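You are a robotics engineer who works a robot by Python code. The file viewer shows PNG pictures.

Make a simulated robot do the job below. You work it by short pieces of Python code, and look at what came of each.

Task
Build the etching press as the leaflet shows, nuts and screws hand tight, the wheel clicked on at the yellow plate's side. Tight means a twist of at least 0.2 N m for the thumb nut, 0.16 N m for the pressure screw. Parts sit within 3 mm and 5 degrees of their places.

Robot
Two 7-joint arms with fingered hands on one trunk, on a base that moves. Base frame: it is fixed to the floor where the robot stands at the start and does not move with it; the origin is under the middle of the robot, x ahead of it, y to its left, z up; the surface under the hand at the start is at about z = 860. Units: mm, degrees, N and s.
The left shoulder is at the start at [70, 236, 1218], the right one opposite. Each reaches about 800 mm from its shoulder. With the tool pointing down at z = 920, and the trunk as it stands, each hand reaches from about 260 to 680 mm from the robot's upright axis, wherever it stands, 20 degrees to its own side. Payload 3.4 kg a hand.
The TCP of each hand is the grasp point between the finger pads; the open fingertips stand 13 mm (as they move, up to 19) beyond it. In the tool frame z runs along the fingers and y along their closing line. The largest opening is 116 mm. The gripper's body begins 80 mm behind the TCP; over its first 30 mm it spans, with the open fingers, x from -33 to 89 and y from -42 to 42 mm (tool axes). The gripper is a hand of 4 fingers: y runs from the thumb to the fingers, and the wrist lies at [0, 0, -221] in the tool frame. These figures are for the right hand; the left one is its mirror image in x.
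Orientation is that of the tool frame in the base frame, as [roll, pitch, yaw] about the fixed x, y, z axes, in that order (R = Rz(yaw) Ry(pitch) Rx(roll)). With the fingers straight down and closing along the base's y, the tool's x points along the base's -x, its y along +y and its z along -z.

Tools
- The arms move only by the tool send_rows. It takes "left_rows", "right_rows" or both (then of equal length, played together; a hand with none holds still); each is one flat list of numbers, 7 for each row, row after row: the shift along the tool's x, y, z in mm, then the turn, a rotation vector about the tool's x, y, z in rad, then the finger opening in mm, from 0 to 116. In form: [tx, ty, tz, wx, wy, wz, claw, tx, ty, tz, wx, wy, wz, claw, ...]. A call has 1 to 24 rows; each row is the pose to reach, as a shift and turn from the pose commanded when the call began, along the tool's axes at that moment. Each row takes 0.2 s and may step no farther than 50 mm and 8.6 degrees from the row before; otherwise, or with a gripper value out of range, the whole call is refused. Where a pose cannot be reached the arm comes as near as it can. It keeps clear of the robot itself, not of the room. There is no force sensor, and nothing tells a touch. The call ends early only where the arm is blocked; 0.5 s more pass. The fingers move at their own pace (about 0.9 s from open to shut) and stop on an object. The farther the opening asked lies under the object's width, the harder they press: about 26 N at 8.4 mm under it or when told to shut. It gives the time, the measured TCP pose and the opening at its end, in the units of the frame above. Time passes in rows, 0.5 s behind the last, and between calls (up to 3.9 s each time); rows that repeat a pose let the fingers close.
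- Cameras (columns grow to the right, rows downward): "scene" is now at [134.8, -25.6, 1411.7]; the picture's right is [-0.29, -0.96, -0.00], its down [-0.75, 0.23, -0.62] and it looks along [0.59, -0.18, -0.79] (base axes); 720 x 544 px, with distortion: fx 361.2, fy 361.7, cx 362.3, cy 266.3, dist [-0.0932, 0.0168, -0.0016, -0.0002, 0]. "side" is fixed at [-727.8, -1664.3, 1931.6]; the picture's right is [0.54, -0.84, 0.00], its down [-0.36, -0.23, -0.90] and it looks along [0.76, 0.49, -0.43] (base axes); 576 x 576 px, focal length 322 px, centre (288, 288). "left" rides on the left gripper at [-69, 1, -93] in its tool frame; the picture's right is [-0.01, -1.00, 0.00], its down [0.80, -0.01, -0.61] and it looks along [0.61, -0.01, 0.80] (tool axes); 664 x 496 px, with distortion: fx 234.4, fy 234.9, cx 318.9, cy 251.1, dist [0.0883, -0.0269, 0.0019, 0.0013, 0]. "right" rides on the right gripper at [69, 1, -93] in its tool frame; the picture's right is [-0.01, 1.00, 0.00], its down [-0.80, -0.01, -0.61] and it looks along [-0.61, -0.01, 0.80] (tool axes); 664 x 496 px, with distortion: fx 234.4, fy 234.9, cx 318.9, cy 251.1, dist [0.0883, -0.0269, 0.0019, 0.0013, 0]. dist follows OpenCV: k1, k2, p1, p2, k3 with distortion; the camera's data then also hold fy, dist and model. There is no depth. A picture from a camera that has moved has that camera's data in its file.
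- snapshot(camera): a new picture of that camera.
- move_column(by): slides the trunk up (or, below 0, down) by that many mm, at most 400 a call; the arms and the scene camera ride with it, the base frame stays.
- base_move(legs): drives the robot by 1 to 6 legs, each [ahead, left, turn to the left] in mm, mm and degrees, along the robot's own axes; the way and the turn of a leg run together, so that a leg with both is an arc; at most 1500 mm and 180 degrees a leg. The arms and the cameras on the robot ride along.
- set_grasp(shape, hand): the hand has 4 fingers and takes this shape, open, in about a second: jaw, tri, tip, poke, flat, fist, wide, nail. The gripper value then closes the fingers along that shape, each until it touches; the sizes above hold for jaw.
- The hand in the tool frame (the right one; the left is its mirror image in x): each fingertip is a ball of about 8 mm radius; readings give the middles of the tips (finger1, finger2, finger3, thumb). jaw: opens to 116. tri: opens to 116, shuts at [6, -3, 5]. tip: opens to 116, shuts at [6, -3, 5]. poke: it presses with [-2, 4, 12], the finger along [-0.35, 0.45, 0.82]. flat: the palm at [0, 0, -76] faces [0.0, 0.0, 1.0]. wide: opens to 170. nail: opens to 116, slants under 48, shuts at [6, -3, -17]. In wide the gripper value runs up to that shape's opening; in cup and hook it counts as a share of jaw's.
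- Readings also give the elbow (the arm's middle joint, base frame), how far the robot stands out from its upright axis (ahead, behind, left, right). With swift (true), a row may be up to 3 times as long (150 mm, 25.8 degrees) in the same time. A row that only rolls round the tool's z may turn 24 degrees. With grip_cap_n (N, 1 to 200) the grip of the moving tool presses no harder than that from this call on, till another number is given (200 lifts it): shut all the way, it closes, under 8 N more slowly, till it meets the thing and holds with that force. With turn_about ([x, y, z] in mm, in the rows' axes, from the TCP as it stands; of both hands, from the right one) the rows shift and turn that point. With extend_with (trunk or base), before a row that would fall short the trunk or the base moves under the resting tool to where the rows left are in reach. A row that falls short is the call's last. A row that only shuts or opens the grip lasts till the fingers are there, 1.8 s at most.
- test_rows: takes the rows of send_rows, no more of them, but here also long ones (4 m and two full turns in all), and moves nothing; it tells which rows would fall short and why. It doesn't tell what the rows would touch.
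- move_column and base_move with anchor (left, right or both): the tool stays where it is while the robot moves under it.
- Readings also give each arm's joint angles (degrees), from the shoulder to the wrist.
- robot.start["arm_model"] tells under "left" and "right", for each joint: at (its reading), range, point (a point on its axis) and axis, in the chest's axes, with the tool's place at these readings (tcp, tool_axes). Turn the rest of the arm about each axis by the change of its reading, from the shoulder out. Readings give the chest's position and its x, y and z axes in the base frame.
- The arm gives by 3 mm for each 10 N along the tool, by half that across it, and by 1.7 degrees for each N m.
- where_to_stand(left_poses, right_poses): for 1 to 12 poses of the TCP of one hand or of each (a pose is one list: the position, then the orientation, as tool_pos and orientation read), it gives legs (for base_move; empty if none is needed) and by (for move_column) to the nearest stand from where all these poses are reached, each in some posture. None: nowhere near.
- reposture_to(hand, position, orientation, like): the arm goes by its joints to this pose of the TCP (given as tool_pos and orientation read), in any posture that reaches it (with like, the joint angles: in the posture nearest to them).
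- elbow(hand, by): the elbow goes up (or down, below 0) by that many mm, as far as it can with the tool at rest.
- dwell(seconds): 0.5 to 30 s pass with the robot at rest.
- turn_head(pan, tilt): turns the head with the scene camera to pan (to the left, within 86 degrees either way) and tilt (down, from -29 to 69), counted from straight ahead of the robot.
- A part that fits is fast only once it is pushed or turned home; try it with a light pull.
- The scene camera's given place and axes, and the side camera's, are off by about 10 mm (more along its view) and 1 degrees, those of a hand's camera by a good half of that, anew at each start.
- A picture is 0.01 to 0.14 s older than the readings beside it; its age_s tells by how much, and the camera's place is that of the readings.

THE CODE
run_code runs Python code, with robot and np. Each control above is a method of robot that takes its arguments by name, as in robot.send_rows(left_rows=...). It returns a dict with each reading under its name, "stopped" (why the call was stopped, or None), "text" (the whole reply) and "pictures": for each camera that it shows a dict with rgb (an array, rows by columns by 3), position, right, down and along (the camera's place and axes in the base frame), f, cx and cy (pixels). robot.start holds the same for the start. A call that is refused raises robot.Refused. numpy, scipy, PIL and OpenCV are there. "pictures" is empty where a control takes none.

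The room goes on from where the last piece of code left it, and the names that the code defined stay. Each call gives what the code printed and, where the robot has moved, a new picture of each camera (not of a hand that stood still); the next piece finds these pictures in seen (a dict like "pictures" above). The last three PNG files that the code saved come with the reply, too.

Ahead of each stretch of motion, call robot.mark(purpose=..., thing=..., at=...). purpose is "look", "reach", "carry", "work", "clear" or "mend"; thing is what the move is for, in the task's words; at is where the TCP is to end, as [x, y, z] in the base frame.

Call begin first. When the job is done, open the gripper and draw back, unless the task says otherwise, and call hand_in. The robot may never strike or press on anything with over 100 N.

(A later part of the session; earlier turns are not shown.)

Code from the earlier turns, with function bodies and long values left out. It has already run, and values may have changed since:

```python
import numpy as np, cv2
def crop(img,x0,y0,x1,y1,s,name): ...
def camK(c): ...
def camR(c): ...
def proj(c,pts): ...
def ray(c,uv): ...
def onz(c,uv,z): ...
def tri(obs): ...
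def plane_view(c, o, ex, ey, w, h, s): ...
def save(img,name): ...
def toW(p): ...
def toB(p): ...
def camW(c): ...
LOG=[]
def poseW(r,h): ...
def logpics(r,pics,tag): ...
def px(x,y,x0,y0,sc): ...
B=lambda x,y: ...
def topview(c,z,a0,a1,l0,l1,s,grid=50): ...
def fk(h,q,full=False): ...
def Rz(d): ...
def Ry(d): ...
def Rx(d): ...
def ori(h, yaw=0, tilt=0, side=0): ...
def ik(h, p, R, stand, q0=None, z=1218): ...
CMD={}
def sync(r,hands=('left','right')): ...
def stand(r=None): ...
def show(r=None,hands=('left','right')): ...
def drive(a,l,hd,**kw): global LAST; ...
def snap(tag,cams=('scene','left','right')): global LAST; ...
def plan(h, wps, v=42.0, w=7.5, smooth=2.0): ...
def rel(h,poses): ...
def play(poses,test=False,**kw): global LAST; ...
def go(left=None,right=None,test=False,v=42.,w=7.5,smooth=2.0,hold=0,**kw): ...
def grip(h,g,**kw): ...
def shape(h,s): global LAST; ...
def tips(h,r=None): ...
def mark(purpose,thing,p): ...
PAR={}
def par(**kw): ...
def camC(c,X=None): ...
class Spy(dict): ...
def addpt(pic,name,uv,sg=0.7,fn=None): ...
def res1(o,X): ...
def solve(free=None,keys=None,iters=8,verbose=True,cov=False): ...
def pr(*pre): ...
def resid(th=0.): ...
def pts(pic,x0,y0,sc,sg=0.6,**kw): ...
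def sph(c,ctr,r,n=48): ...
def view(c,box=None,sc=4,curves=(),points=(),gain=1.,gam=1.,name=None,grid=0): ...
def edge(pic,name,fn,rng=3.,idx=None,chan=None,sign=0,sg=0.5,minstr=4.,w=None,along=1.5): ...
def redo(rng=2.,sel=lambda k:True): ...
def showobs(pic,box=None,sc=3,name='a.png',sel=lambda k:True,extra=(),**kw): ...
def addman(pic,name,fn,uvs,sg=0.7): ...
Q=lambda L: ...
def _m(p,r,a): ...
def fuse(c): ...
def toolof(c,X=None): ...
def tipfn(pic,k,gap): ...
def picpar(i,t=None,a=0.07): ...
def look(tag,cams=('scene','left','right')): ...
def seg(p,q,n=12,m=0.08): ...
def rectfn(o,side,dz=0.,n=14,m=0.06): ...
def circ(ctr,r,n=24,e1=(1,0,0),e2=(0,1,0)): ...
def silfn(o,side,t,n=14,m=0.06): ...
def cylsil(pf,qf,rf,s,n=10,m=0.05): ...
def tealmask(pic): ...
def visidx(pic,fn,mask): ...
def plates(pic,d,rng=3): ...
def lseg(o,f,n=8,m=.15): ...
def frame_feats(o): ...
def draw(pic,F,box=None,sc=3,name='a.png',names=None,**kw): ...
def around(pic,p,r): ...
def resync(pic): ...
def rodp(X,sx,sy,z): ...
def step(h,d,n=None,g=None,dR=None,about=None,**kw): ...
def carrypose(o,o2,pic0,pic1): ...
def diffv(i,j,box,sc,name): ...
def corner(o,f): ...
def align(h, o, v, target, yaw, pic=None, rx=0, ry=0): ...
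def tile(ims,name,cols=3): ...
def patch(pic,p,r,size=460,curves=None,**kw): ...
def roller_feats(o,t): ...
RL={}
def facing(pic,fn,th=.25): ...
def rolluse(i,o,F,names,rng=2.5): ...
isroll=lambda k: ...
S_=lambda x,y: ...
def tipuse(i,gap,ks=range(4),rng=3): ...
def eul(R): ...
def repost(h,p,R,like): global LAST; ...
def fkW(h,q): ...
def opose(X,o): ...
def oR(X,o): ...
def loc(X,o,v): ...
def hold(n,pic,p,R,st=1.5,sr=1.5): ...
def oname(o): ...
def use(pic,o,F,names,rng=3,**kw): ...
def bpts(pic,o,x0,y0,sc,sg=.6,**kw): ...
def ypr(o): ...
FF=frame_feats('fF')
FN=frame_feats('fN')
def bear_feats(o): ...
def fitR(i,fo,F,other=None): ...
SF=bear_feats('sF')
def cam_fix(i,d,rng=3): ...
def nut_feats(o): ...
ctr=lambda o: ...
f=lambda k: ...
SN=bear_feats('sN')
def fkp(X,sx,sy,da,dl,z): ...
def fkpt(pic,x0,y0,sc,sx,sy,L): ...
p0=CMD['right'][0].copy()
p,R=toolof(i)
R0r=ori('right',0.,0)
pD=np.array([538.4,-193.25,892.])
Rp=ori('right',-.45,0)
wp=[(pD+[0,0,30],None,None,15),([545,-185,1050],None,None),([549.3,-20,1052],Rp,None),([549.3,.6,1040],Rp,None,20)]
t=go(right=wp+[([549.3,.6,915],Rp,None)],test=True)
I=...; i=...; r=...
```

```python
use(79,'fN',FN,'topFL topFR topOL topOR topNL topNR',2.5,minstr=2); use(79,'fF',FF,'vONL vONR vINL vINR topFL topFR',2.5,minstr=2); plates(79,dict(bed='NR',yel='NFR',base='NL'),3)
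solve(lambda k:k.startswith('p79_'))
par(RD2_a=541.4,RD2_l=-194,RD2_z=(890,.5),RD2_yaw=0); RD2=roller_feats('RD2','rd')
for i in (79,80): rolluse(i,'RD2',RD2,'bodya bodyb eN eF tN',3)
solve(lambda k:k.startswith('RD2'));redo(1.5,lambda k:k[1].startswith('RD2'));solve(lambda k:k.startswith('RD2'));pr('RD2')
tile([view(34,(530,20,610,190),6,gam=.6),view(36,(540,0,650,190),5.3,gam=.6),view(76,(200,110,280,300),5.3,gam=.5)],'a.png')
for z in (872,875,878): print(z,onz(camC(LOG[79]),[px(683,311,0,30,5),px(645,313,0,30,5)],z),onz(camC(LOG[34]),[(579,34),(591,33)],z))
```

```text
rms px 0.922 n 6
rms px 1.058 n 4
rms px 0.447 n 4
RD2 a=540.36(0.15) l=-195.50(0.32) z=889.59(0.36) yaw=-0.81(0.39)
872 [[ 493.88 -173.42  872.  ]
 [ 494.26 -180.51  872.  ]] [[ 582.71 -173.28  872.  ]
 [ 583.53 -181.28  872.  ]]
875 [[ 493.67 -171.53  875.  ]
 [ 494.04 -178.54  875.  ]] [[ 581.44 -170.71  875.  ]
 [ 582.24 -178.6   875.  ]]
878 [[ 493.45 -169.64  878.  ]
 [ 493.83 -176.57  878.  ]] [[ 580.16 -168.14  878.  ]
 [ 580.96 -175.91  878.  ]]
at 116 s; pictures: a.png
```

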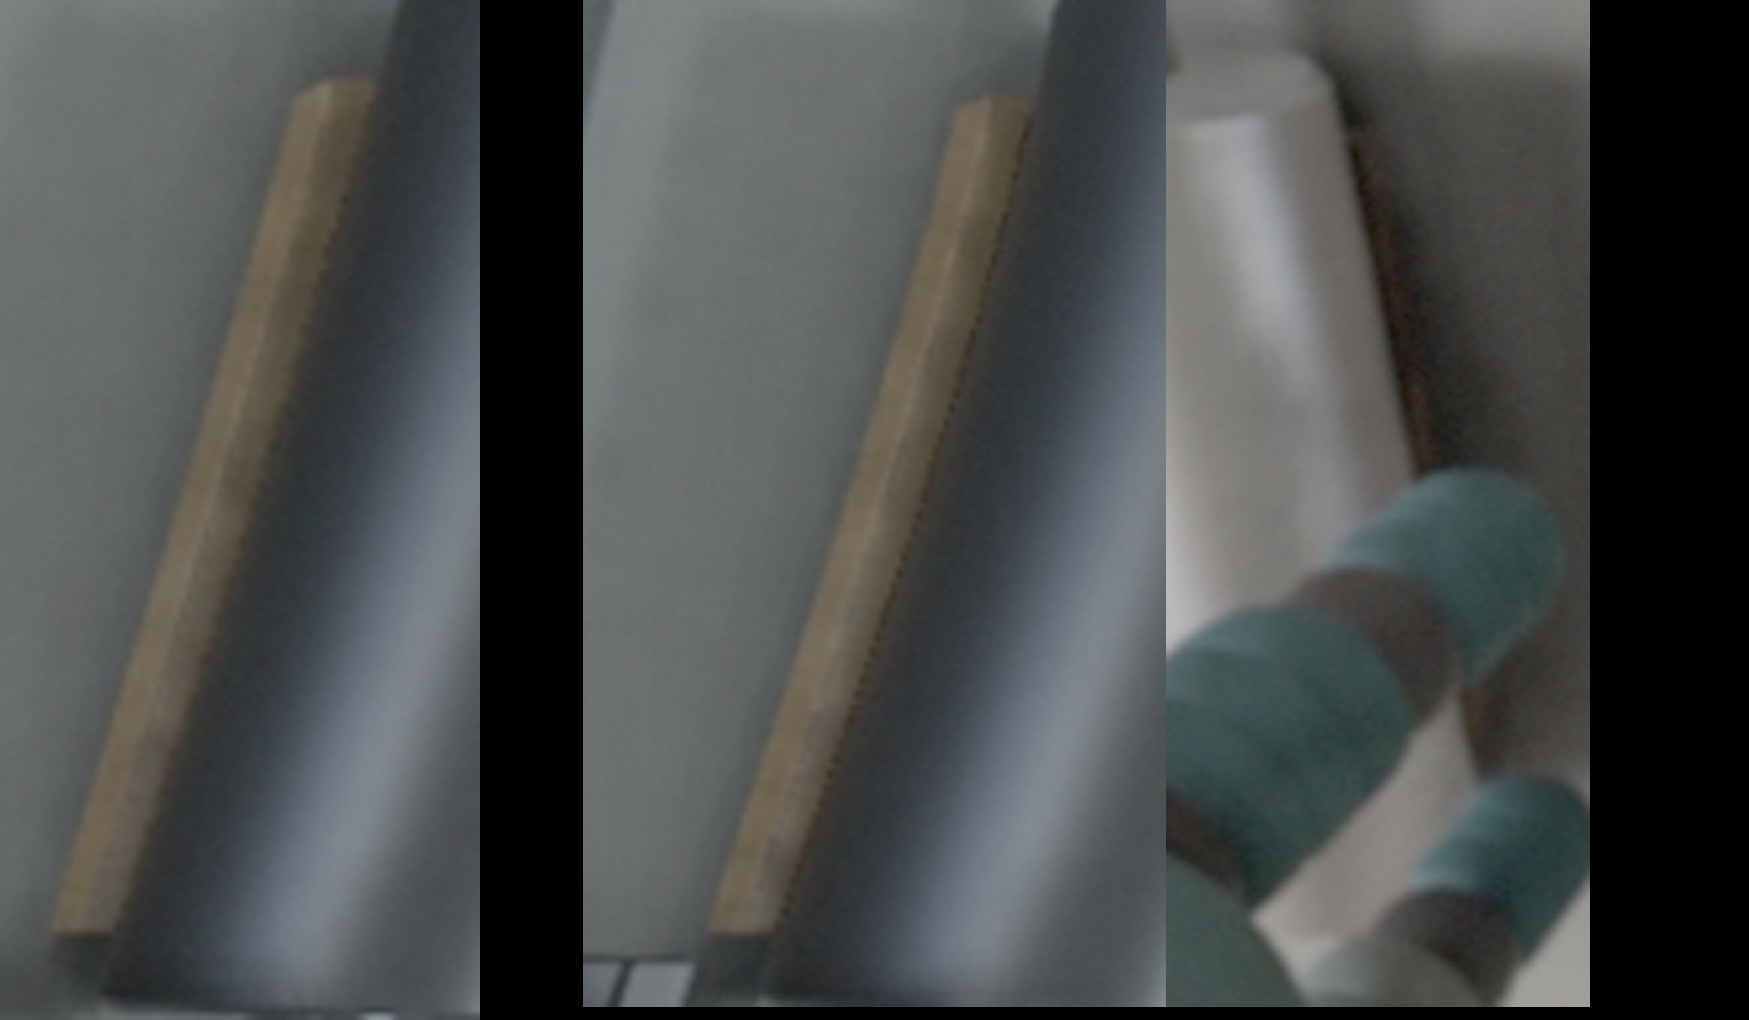

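```python
resync(79); R0r=ori('right',-.3,0); pD=np.array([540.4,-194.8,885.5]); mark('mend','lower roller',pD)
r=go(right=[([545,-170,1040],R0r,54),(pD+[0,0,90],R0r,54),(pD+[0,0,25],R0r,54,28),(pD,R0r,54,12)]); show(hands=['right'])
I=look('atRD',['right']); i=I['right']
for o in ('RS','W1'): rolluse(i,o,RL[o],'bodya bodyb eN shNa shNb',4)
plates(i,dict(base='R',yel='NFR'),4); rolluse(i,'RD2',RD2,'bodya bodyb eN eF tN shNa',5)
f=lambda k:k.startswith(f'p{i}_') or k.startswith('RD2'); solve(f);redo(1.5,lambda k:k[0]==i);solve(f);pr('RD2')
p,R=toolof(i);print(R.T@(loc(PAR,'RD2',[0,0,0])-p),p-CMD['right'][0])
draw(i,RD2,(200,40,460,340),3,'a.png',gam=.7);
```

```text
resync right [2.09 0.53 1.04] [-0.05  0.27 -0.17]
right pos [ 538.9 -193.5  884.4] z [ 0.    0.01 -1.  ] y [0.01 1.   0.01] gap 53.4 | vs cmd [-1.5  1.3 -1.1] [ 0.3 -0.1 -0.4] q [95, 42, -110, 113, -93, 72, 162]
t 119.5 stand [123.8 -61.1  -0.1] chest z 1187.2 stopped None
atRD {'right': 81}
rms px 1.032 n 10
rms px 0.585 n 10
RD2 a=540.42(0.08) l=-195.74(0.13) z=889.36(0.19) yaw=-0.40(0.12)
[-0.67 -1.07 -4.59] [-0.63  0.15 -0.72]
a.png pic 81 x0,y0,sc 200 40 3
at 120 s; pictures: scene, right, side, a.png
```

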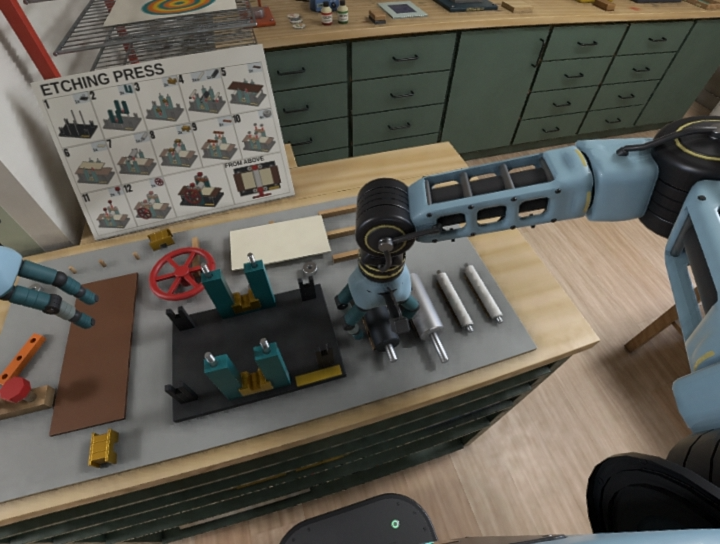

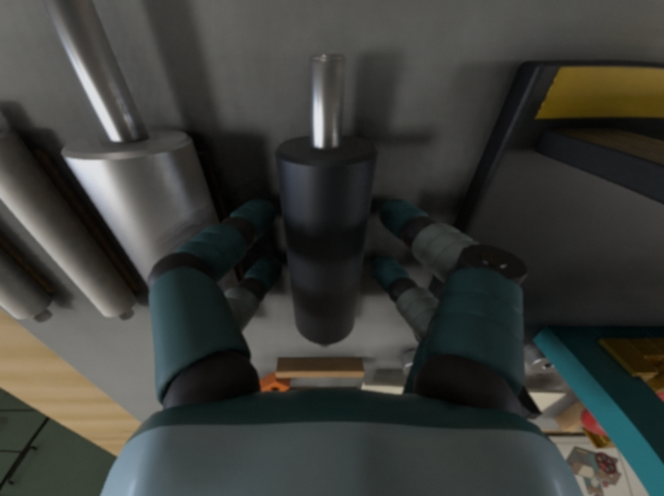

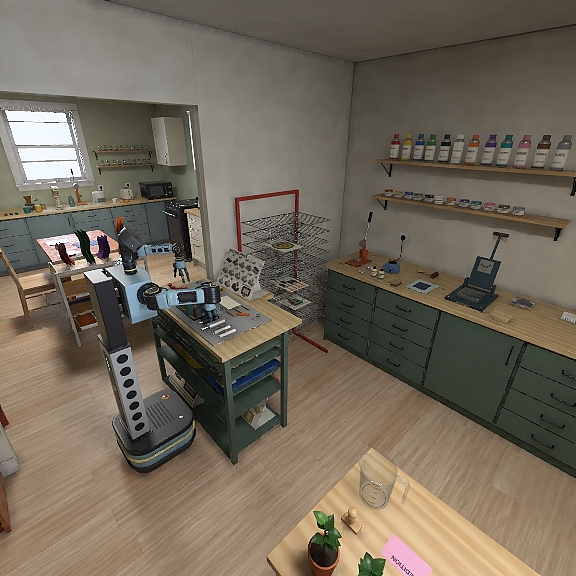

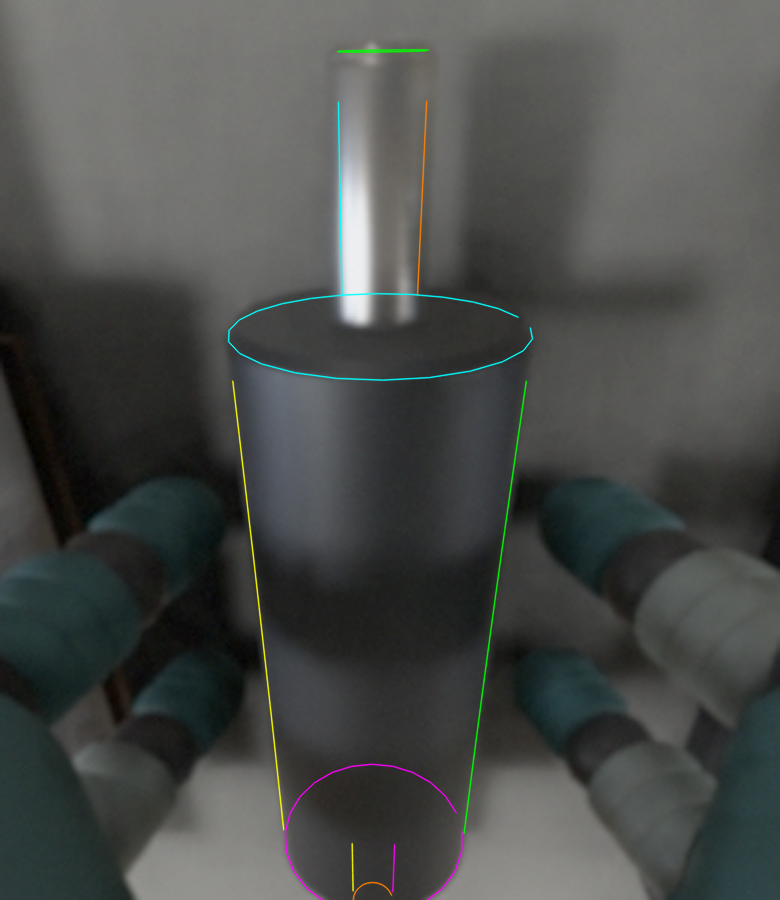

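```python
p0,R_,_=CMD['right']; q=p0+[.7,-1,0]
r=play({'right':[(q,R_,46),(q,R_,0),(q,R_,0),(q,R_,0)]}); print(r['right_fingertips'],r['right_finger_gap'])
mark('carry','lower roller',[549.3,.6,912])
r=go(right=[(q+[0,0,25],None,0,8)],smooth=1.5); show(hands=['right']); print(r['right_fingertips'])
I=look('liftRD',['right']); i=I['right']
p,R=toolof(i); hold('g3',i,p+R@[0,0,-4.5],Rz(-.5),3.,1.5); par(g3_rx=(0,.001)); G3=roller_feats(('g3',i),'rd')
draw(i,G3,(200,40,460,360),3,'a.png',gam=.7);
```

```text
[[18.9, 23.5, 4.2], [-19.3, 23.4, 4.4], [-18.8, -22.5, 4.0], [19.2, -22.5, 3.5]] 32.3
right pos [ 540.6 -196.2  909.7] z [-0.    0.01 -1.  ] y [0.01 1.   0.01] gap 32.3 | vs cmd [-0.5 -0.4 -0.8] [ 0.4  0.1 -0.2] q [97, 43, -109, 114, -91, 75, 161]
t 124.0 stand [123.8 -61.1  -0.1] chest z 1192.1 stopped None
[[18.9, 23.5, 4.2], [-19.3, 23.4, 4.4], [-18.8, -22.5, 4.0], [19.4, -22.0, 2.5]]
liftRD {'right': 82}
a.png pic 82 x0,y0,sc 200 40 3
at 124 s; pictures: scene, right, side, a.png
```

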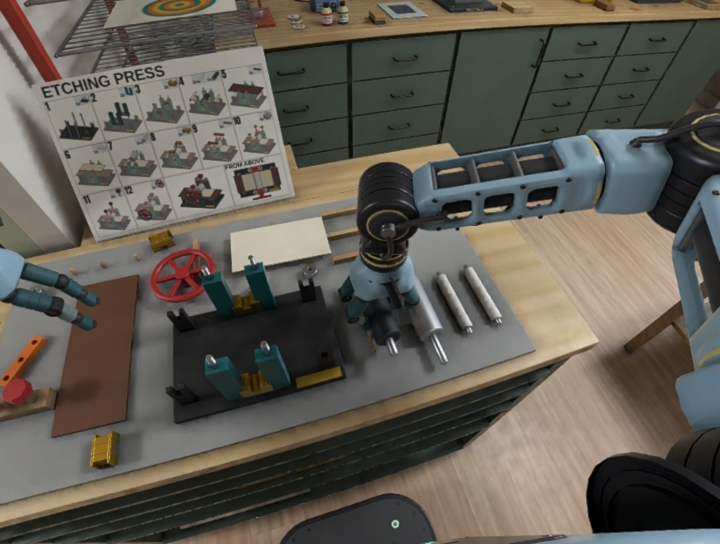

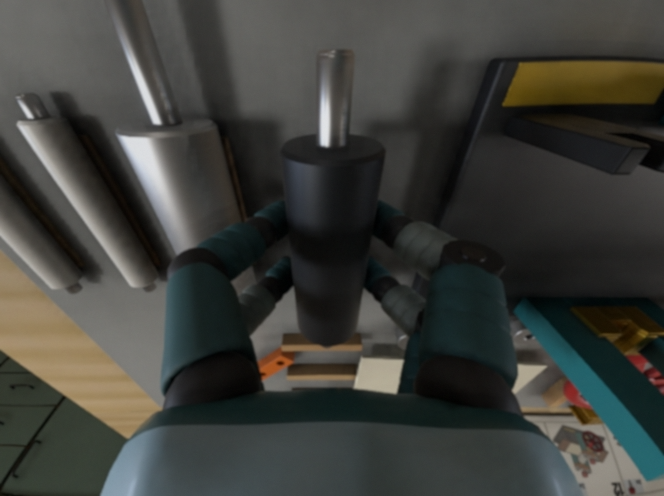

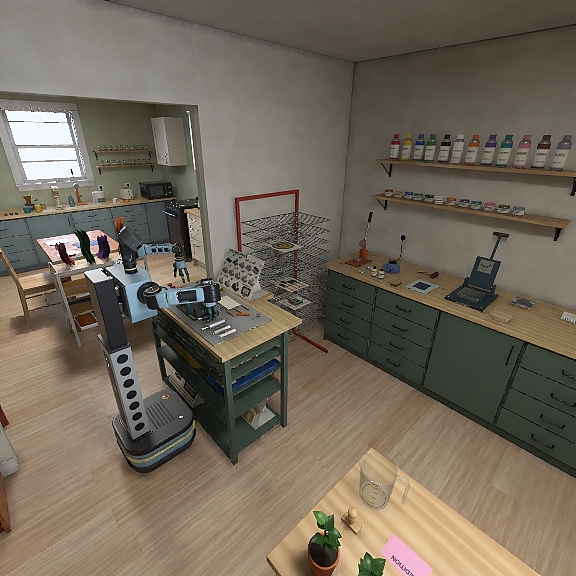

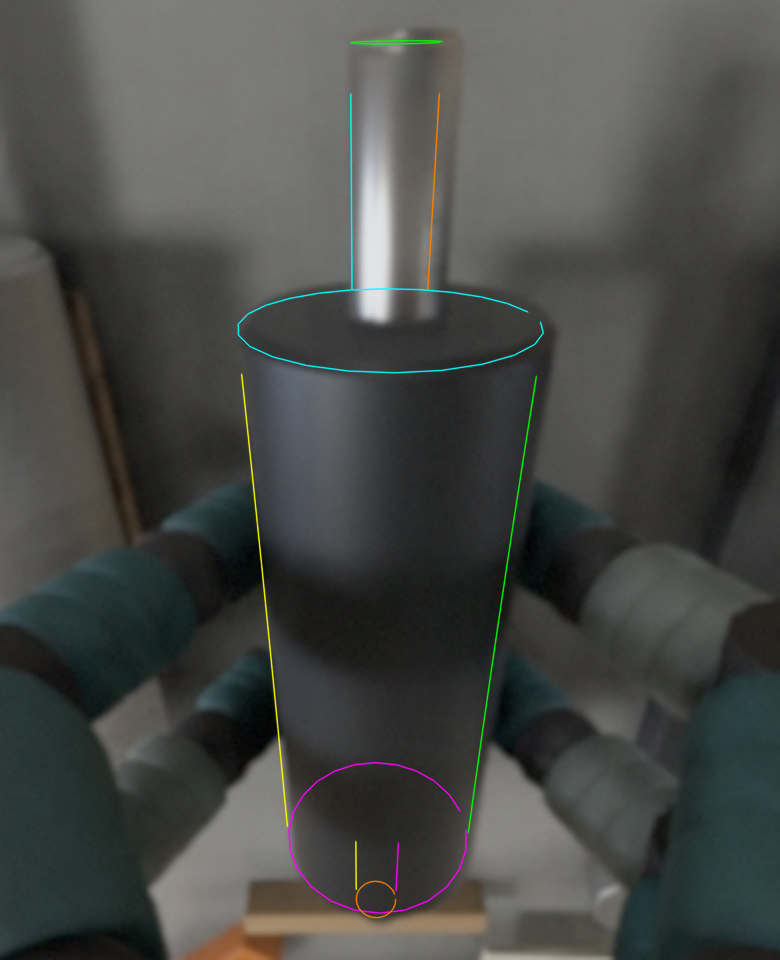

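```python
import inspect
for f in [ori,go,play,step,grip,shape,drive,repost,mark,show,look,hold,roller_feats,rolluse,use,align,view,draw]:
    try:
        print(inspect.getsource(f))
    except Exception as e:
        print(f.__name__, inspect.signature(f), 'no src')
show()
```

```text
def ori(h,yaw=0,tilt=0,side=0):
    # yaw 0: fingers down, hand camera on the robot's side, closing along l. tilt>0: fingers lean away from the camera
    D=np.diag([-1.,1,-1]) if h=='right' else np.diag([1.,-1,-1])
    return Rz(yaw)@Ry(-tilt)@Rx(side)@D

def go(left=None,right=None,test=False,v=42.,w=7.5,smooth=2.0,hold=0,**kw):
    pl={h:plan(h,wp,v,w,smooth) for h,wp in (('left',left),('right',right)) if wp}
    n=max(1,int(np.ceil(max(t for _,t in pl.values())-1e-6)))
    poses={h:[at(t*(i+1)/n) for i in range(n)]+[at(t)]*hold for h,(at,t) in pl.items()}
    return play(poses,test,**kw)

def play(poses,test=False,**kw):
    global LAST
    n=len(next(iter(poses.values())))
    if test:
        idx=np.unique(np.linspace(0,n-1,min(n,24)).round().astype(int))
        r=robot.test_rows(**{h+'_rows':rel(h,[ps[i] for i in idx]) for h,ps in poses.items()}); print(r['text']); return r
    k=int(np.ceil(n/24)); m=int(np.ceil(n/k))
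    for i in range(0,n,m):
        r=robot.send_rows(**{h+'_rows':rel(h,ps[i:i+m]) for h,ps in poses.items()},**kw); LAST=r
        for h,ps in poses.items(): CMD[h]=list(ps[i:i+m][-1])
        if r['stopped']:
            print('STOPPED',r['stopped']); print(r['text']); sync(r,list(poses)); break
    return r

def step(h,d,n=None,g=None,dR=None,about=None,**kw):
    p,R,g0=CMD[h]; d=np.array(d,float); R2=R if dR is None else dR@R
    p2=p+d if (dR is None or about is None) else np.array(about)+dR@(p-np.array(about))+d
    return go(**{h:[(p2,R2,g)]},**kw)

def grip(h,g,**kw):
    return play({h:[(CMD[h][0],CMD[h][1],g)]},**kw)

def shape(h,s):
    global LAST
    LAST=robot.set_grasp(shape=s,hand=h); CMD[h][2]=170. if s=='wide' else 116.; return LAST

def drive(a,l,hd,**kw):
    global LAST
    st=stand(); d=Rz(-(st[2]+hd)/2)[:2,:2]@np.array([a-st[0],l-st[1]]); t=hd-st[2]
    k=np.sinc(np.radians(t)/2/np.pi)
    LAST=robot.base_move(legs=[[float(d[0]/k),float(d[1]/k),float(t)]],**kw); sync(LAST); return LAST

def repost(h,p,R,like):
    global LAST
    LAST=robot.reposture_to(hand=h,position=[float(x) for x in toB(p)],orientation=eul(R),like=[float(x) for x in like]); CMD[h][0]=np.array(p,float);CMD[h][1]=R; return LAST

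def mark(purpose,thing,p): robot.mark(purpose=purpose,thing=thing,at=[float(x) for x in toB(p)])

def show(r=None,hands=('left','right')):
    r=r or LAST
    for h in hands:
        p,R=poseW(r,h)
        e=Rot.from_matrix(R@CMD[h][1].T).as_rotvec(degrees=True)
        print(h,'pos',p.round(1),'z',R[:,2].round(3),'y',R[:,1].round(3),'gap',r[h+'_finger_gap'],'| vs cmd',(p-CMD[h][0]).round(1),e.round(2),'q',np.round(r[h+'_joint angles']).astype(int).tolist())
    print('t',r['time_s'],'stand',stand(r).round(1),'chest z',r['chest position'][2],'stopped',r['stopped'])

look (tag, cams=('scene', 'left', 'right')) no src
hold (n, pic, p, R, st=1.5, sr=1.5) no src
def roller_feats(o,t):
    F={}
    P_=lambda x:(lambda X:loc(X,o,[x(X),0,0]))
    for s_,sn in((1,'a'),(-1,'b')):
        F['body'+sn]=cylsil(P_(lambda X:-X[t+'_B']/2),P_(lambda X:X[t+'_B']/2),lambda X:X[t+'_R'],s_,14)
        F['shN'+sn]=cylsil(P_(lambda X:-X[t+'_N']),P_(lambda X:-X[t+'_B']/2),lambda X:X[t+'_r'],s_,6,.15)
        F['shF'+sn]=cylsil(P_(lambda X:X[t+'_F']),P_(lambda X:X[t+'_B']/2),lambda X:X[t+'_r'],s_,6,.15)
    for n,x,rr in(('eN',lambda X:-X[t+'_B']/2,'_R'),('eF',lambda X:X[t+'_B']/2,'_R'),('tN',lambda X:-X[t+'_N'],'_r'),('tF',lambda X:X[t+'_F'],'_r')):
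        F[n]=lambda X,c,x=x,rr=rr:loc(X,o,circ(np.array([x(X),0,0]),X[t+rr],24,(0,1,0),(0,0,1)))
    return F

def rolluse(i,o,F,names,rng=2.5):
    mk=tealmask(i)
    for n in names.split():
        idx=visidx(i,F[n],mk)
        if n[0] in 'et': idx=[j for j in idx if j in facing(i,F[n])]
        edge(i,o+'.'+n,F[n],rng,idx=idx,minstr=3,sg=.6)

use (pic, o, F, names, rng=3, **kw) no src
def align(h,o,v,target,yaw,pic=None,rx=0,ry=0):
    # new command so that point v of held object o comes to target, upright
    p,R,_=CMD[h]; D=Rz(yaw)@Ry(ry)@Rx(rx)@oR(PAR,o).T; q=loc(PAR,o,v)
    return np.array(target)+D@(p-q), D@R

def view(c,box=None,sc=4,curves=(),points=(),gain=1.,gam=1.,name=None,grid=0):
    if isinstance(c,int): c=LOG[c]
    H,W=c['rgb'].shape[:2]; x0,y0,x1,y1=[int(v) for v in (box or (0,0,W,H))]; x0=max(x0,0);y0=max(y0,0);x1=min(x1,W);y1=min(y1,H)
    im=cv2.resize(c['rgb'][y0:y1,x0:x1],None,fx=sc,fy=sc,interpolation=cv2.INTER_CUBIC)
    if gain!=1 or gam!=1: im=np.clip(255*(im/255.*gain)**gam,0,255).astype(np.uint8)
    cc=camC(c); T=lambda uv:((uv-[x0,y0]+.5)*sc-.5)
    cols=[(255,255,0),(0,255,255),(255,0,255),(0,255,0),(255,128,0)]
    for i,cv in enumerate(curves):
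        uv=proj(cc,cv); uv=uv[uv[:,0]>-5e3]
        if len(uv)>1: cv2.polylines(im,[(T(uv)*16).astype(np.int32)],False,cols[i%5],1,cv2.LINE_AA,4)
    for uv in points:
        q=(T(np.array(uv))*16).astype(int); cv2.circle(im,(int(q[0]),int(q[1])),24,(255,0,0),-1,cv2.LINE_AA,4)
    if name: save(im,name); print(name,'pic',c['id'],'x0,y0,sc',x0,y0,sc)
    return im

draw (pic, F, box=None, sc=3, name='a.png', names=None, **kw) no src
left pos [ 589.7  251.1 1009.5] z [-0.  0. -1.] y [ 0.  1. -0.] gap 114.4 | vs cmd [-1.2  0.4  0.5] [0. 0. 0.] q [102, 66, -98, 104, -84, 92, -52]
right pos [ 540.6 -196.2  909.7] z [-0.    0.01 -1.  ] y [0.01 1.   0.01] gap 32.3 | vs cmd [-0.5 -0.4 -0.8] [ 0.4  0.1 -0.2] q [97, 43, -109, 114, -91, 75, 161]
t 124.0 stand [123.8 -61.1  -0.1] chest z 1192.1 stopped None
at 124 s; pictures: none, as the robot has not moved
```

```python
print(len(LOG)); print([(i,LOG[i].get('cam'),LOG[i].get('tag')) for i in range(len(LOG)-8,len(LOG))])
print(LOG[82].keys())
import inspect
pr('rd'); pr('g3'); pr('RD')
view(82,None,2,name='a.png',gam=.8); view(80,None,2,name='b.png',gam=.8)
```

```text
83
[(75, None, 'relB2'), (76, None, 'overRD'), (77, None, 'overRD'), (78, None, 'gripRD'), (79, None, 'hoverRD'), (80, None, 'hoverRD'), (81, None, 'atRD'), (82, None, 'liftRD')]
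dict_keys(['position', 'right', 'down', 'along', 'f', 'cx', 'cy', 'fy', 'dist', 'model', 'age_s', 'rgb', 'name', 'tag', 'id', 'rd', 'raw', 'fused', 'cmd'])
rd B=105.53(0.19) R=19.63(0.11) r=4.79(0.06) N=79.68(0.16) F=79.18(0.26)
g3 a=-0.00(0.00) l=0.00(0.00) z=-4.50(0.00) yaw=0.00(0.00) ry=0.00(0.00) rx=0.00(0.00)
RD a=538.37(0.19) l=-193.25(0.16) z=890.17(0.40) yaw=0.14(0.09) 2_a=540.42(0.08) 2_l=-195.74(0.13) 2_z=889.36(0.19) 2_yaw=-0.40(0.12)
a.png pic 82 x0,y0,sc 0 0 2
b.png pic 80 x0,y0,sc 0 0 2
at 124 s; pictures: a.png, b.png
```

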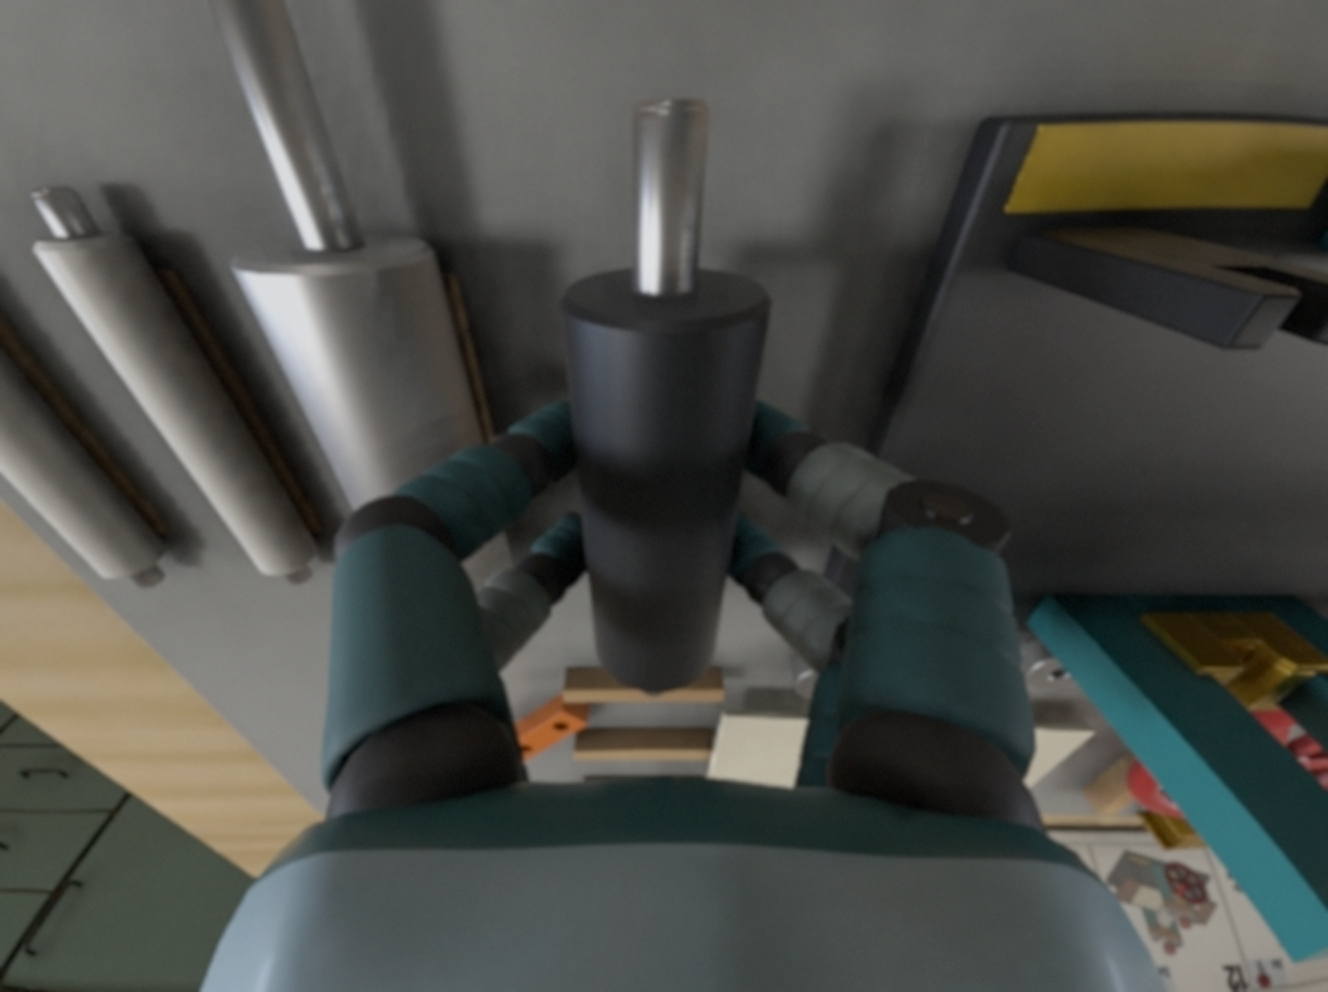

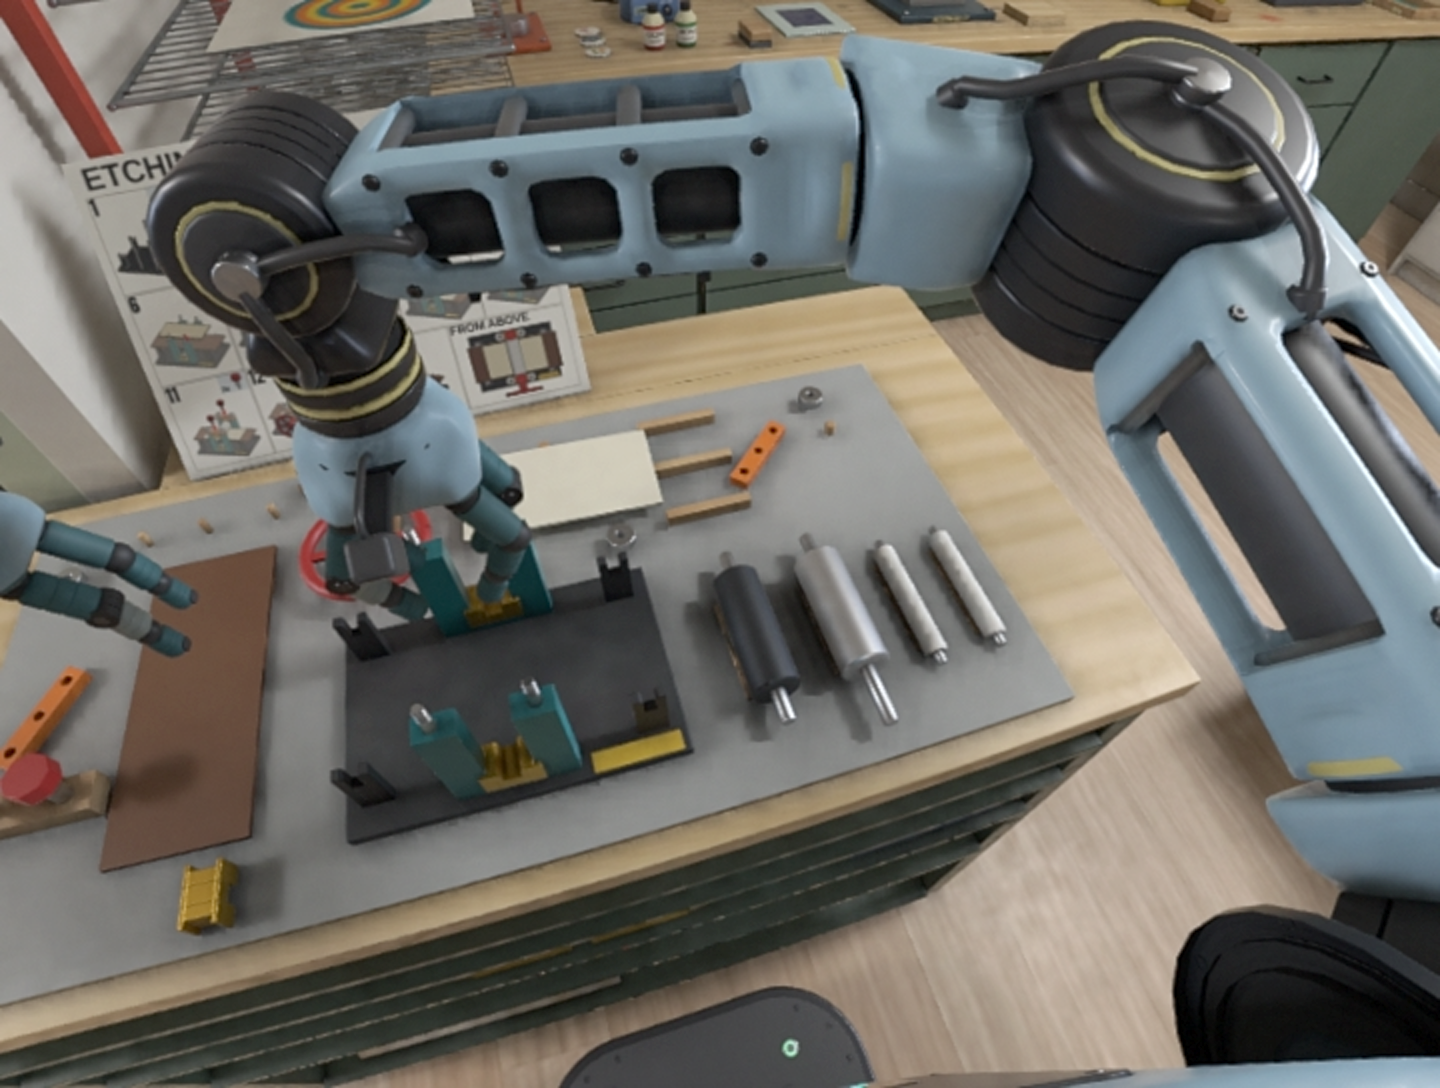

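```python
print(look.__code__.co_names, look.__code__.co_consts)
print([(i,LOG[i]['name'],LOG[i]['tag']) for i in range(70,83)])
G3=roller_feats(('g3',82),'rd')
draw(82,G3,(250,20,420,370),3,'a.png')
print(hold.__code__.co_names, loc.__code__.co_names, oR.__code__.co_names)
```

```text
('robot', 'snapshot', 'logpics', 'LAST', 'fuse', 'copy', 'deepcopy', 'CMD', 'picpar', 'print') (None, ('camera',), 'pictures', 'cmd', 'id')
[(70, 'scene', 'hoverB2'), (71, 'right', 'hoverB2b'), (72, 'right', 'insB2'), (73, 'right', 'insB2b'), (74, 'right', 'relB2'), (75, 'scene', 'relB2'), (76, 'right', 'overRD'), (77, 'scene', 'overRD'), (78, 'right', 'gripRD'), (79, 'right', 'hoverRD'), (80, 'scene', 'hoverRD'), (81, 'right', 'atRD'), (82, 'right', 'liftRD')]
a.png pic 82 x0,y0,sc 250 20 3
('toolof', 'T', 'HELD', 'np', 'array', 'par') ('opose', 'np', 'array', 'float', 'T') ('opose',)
at 124 s; pictures: a.png
```

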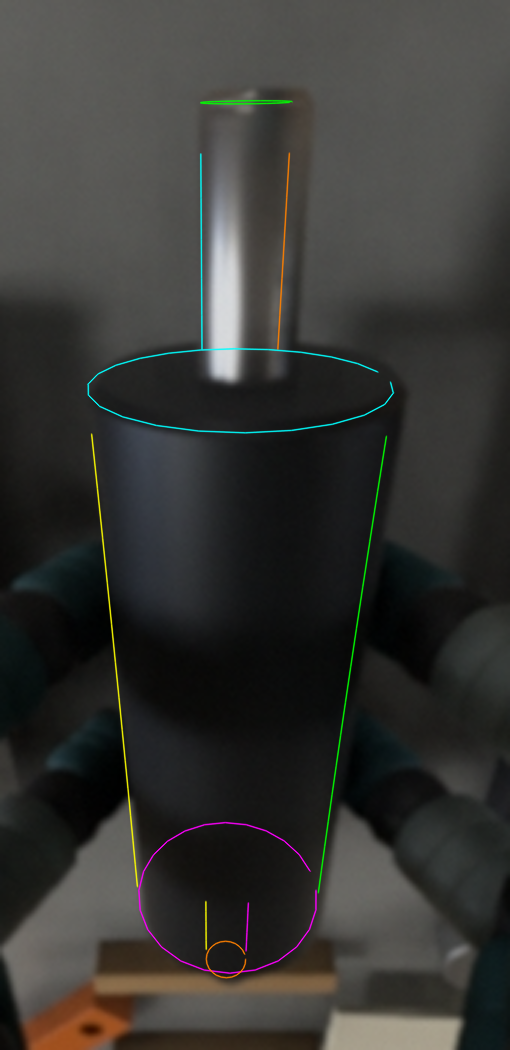

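```python
I=look('liftRD2',('scene','side')) if False else look('liftRD2',('scene',))
print(I)
tile([cv2.resize(LOG[i]['rgb'],None,fx=1,fy=1) for i in (75,77,80,len(LOG)-1)],'a.png',2)
```

```text
liftRD2 {'scene': 83}
{'scene': 83}
at 124 s; pictures: a.png
```

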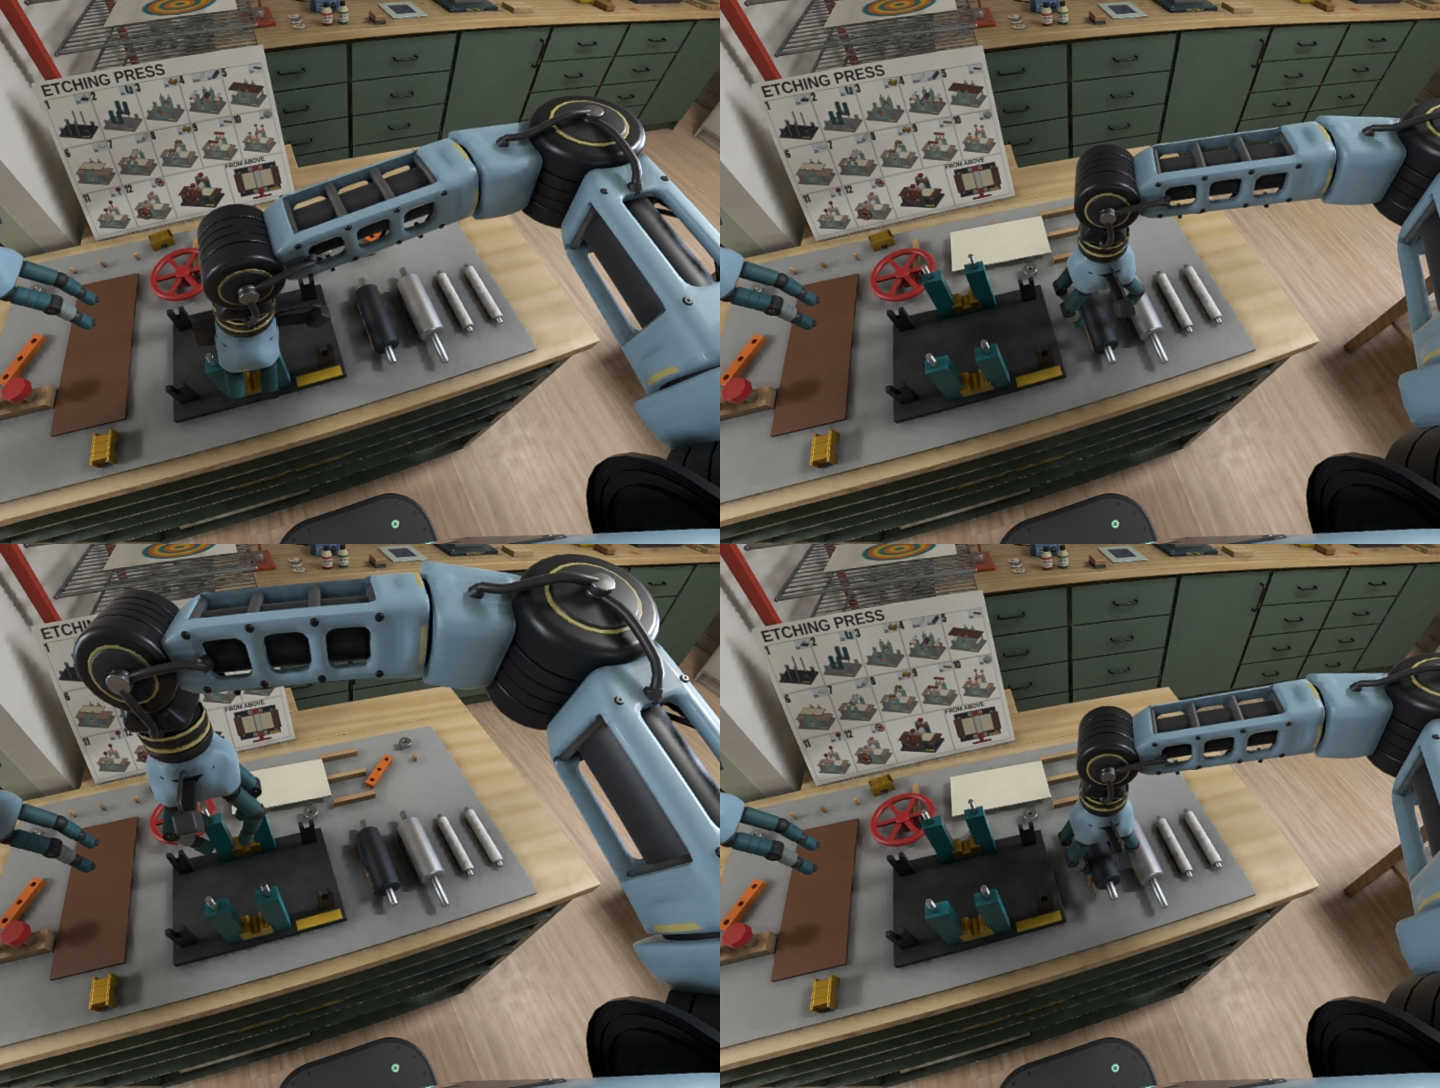

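```python
for it in range(3):
    rolluse(82,'g3',G3,'bodya bodyb eN eF tN shNa shNb',3.5 if it==0 else 2)
    solve(free=lambda k:k.startswith('g3_') or k.startswith('rd_'),verbose=(it==2))
pr('g3');pr('rd')
showobs(82,(250,20,420,370),3,'a.png')
print(loc(PAR,('g3',82),[0,0,0]),ypr(('g3',82)))
```

```text
rms px 0.613 n 11
g3 a=-0.49(0.10) l=1.09(0.12) z=-5.41(0.24) yaw=0.02(0.11) ry=-0.14(0.21) rx=0.00(0.00)
rd B=105.52(0.10) R=19.70(0.06) r=4.76(0.04) N=79.68(0.06) F=79.19(0.24)
a.png pic 82 x0,y0,sc 250 20 3
[ 541.09 -194.76  914.9 ] [-0.48 -0.14  0.  ]
at 124 s; pictures: a.png
```

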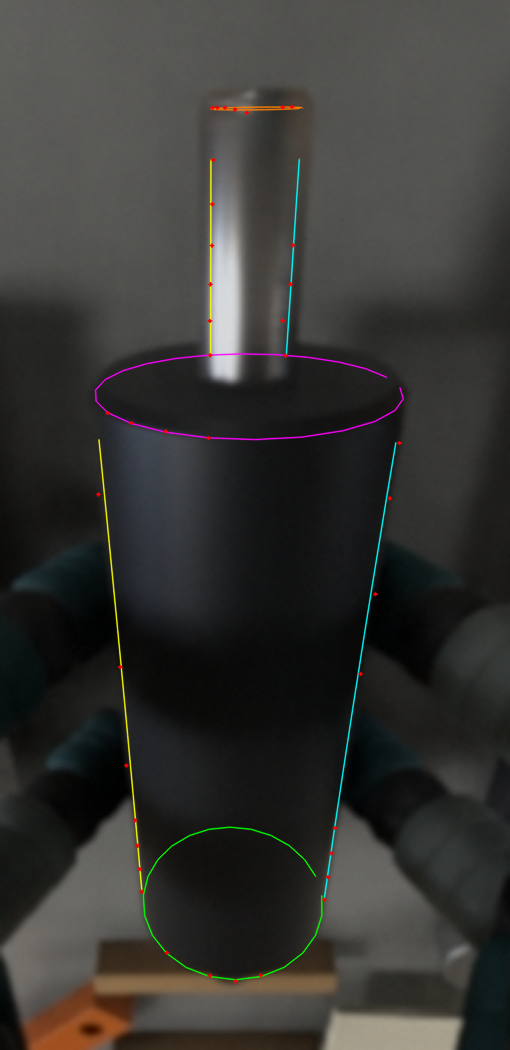

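```python
view(82,(270,35,400,185),7,gam=.6,name='a.png'); view(82,(280,290,380,360),8,gam=.6,name='b.png')
```

```text
a.png pic 82 x0,y0,sc 270 35 7
b.png pic 82 x0,y0,sc 280 290 8
at 124 s; pictures: a.png, b.png
```

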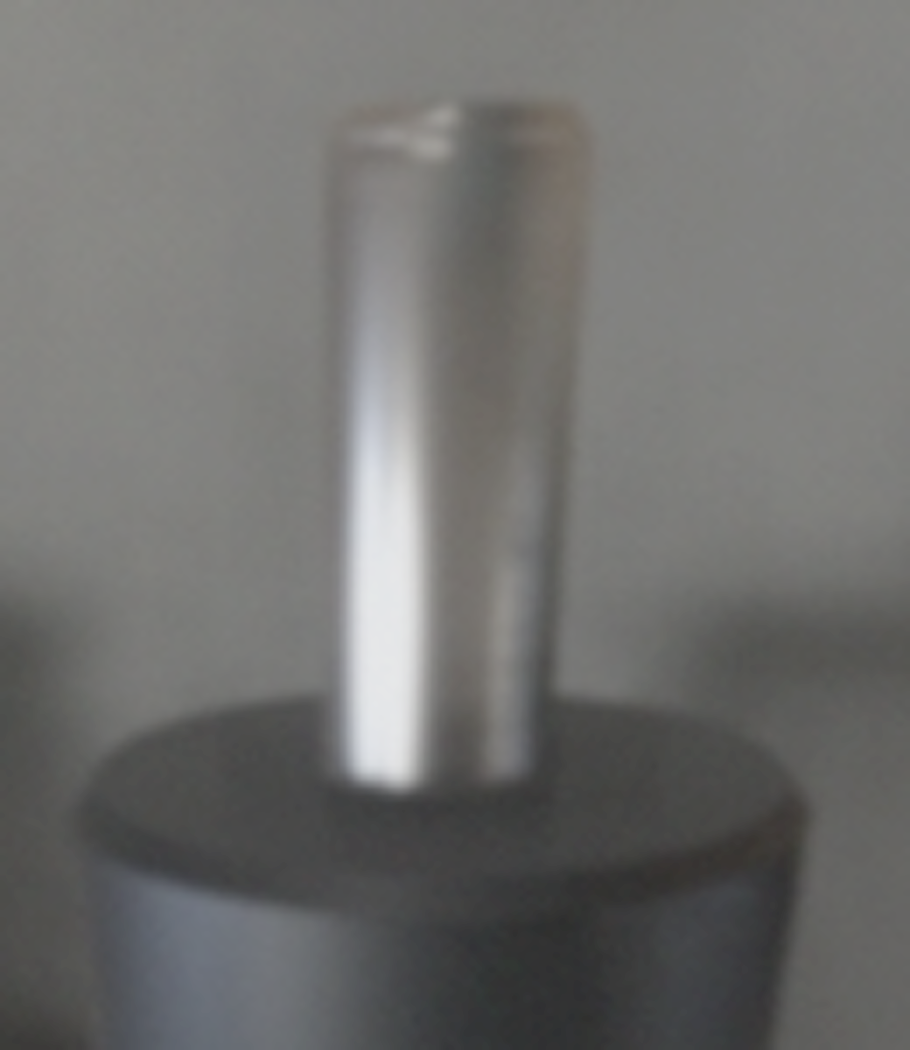

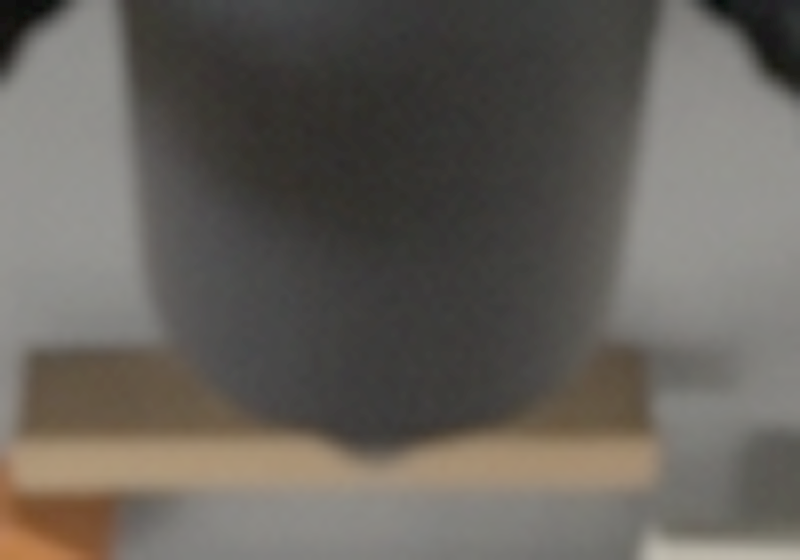

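```python
from scipy.optimize import least_squares
c=camC(LOG[82]); tp,tR=toolof(LOG[82]) if len(toolof(LOG[82]))==2 else (None,None)
print(toolof(LOG[82]))
def model(x):
    a,l,z,yaw,ry=x; R=Rz(yaw)@Ry(ry); o=np.array([a,l,z])
    C=lambda xx,r:proj(c,np.array([o+R@np.array([xx,r*np.cos(t),r*np.sin(t)]) for t in np.linspace(0,2*np.pi,721)]))
    e=C(-52,20); f=C(-53,19); fe=C(52,20); t=C(-80,6); ft=C(80,6); sb=C(-53,6)
    return np.array([e[:,0].min(),e[:,0].max(),e[:,1].max(),f[:,1].max(),f[:,1].min(),sb[:,1].max(),sb[:,0].min(),sb[:,0].max(),t[:,0].min(),t[:,0].max(),fe[:,0].min(),fe[:,0].max(),fe[:,1].max(),ft[:,1].max(),t[:,1].mean()])
X=lambda v:(v+.5)/7-.5+270; Y=lambda v:(v+.5)/7-.5+35; X2=lambda v:(v+.5)/8-.5+280; Y2=lambda v:(v+.5)/8-.5+290
ob=np.array([X(78),X(806),Y(922),Y(885),Y(690),Y(790),X(330),X(552),X(325),X(590),X2(146),X2(615),Y2(438),Y2(465),Y(135)])
r=least_squares(lambda x:model(x)-ob,[541,-194.8,914.9,-.5,0]); print(r.x.round(2),r.fun.round(1))
```

```text
(array([ 540.59, -195.82,  909.48]), array([[-1.  ,  0.01, -0.  ],
       [ 0.01,  1.  ,  0.01],
       [ 0.  ,  0.01, -1.  ]]))
[ 540.54 -194.62  913.42   -0.46   -0.41] [ 0.4 -0.7 -1.3 -0.1  2.1  2.8  0.1 -1.   0.2  0.5 -0.8  1.2 -1.1 -0.  -1.8]
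at 124 s; pictures: none, as the robot has not moved
```

```python
Rr=ori('right',-0.3)
tg=np.array([549.3,-0.5,0])
mark('carry','lower roller',[549.3,-0.5,909.5])
wp=[(np.array([545,-185,1000.]),Rr,0),(np.array([549.3,-110,1040.]),Rr,0),(np.array([549.3,-20,1040.]),Rr,0),(tg+[0,0,1020],Rr,0),(tg+[0,0,995],Rr,0,25)]
go(right=wp,v=32); show(hands=('right',))
I=look('hoverRD2',('right','scene'))
i=I['right']
draw(i,{**roller_feats(('g3',i),'rd'),**{'N'+k:v for k,v in SN.items()},**{'F'+k:v for k,v in SF.items()}},(180,0,500,400),2.5,'a.png',gam=.7)
```

```text
right pos [548.9  -0.4 994.5] z [ 0.    0.01 -1.  ] y [0.01 1.   0.01] gap 32.2 | vs cmd [-0.4  0.1 -0.5] [ 0.4 -0.  -0.2] q [103, 6, -99, 87, -77, 83, 170]
t 127.7 stand [123.8 -61.1  -0.1] chest z 1188.7 stopped None
hoverRD2 {'right': 84, 'scene': 85}
a.png pic 84 x0,y0,sc 180 0 2.5
at 128 s; pictures: scene, right, side, a.png
```

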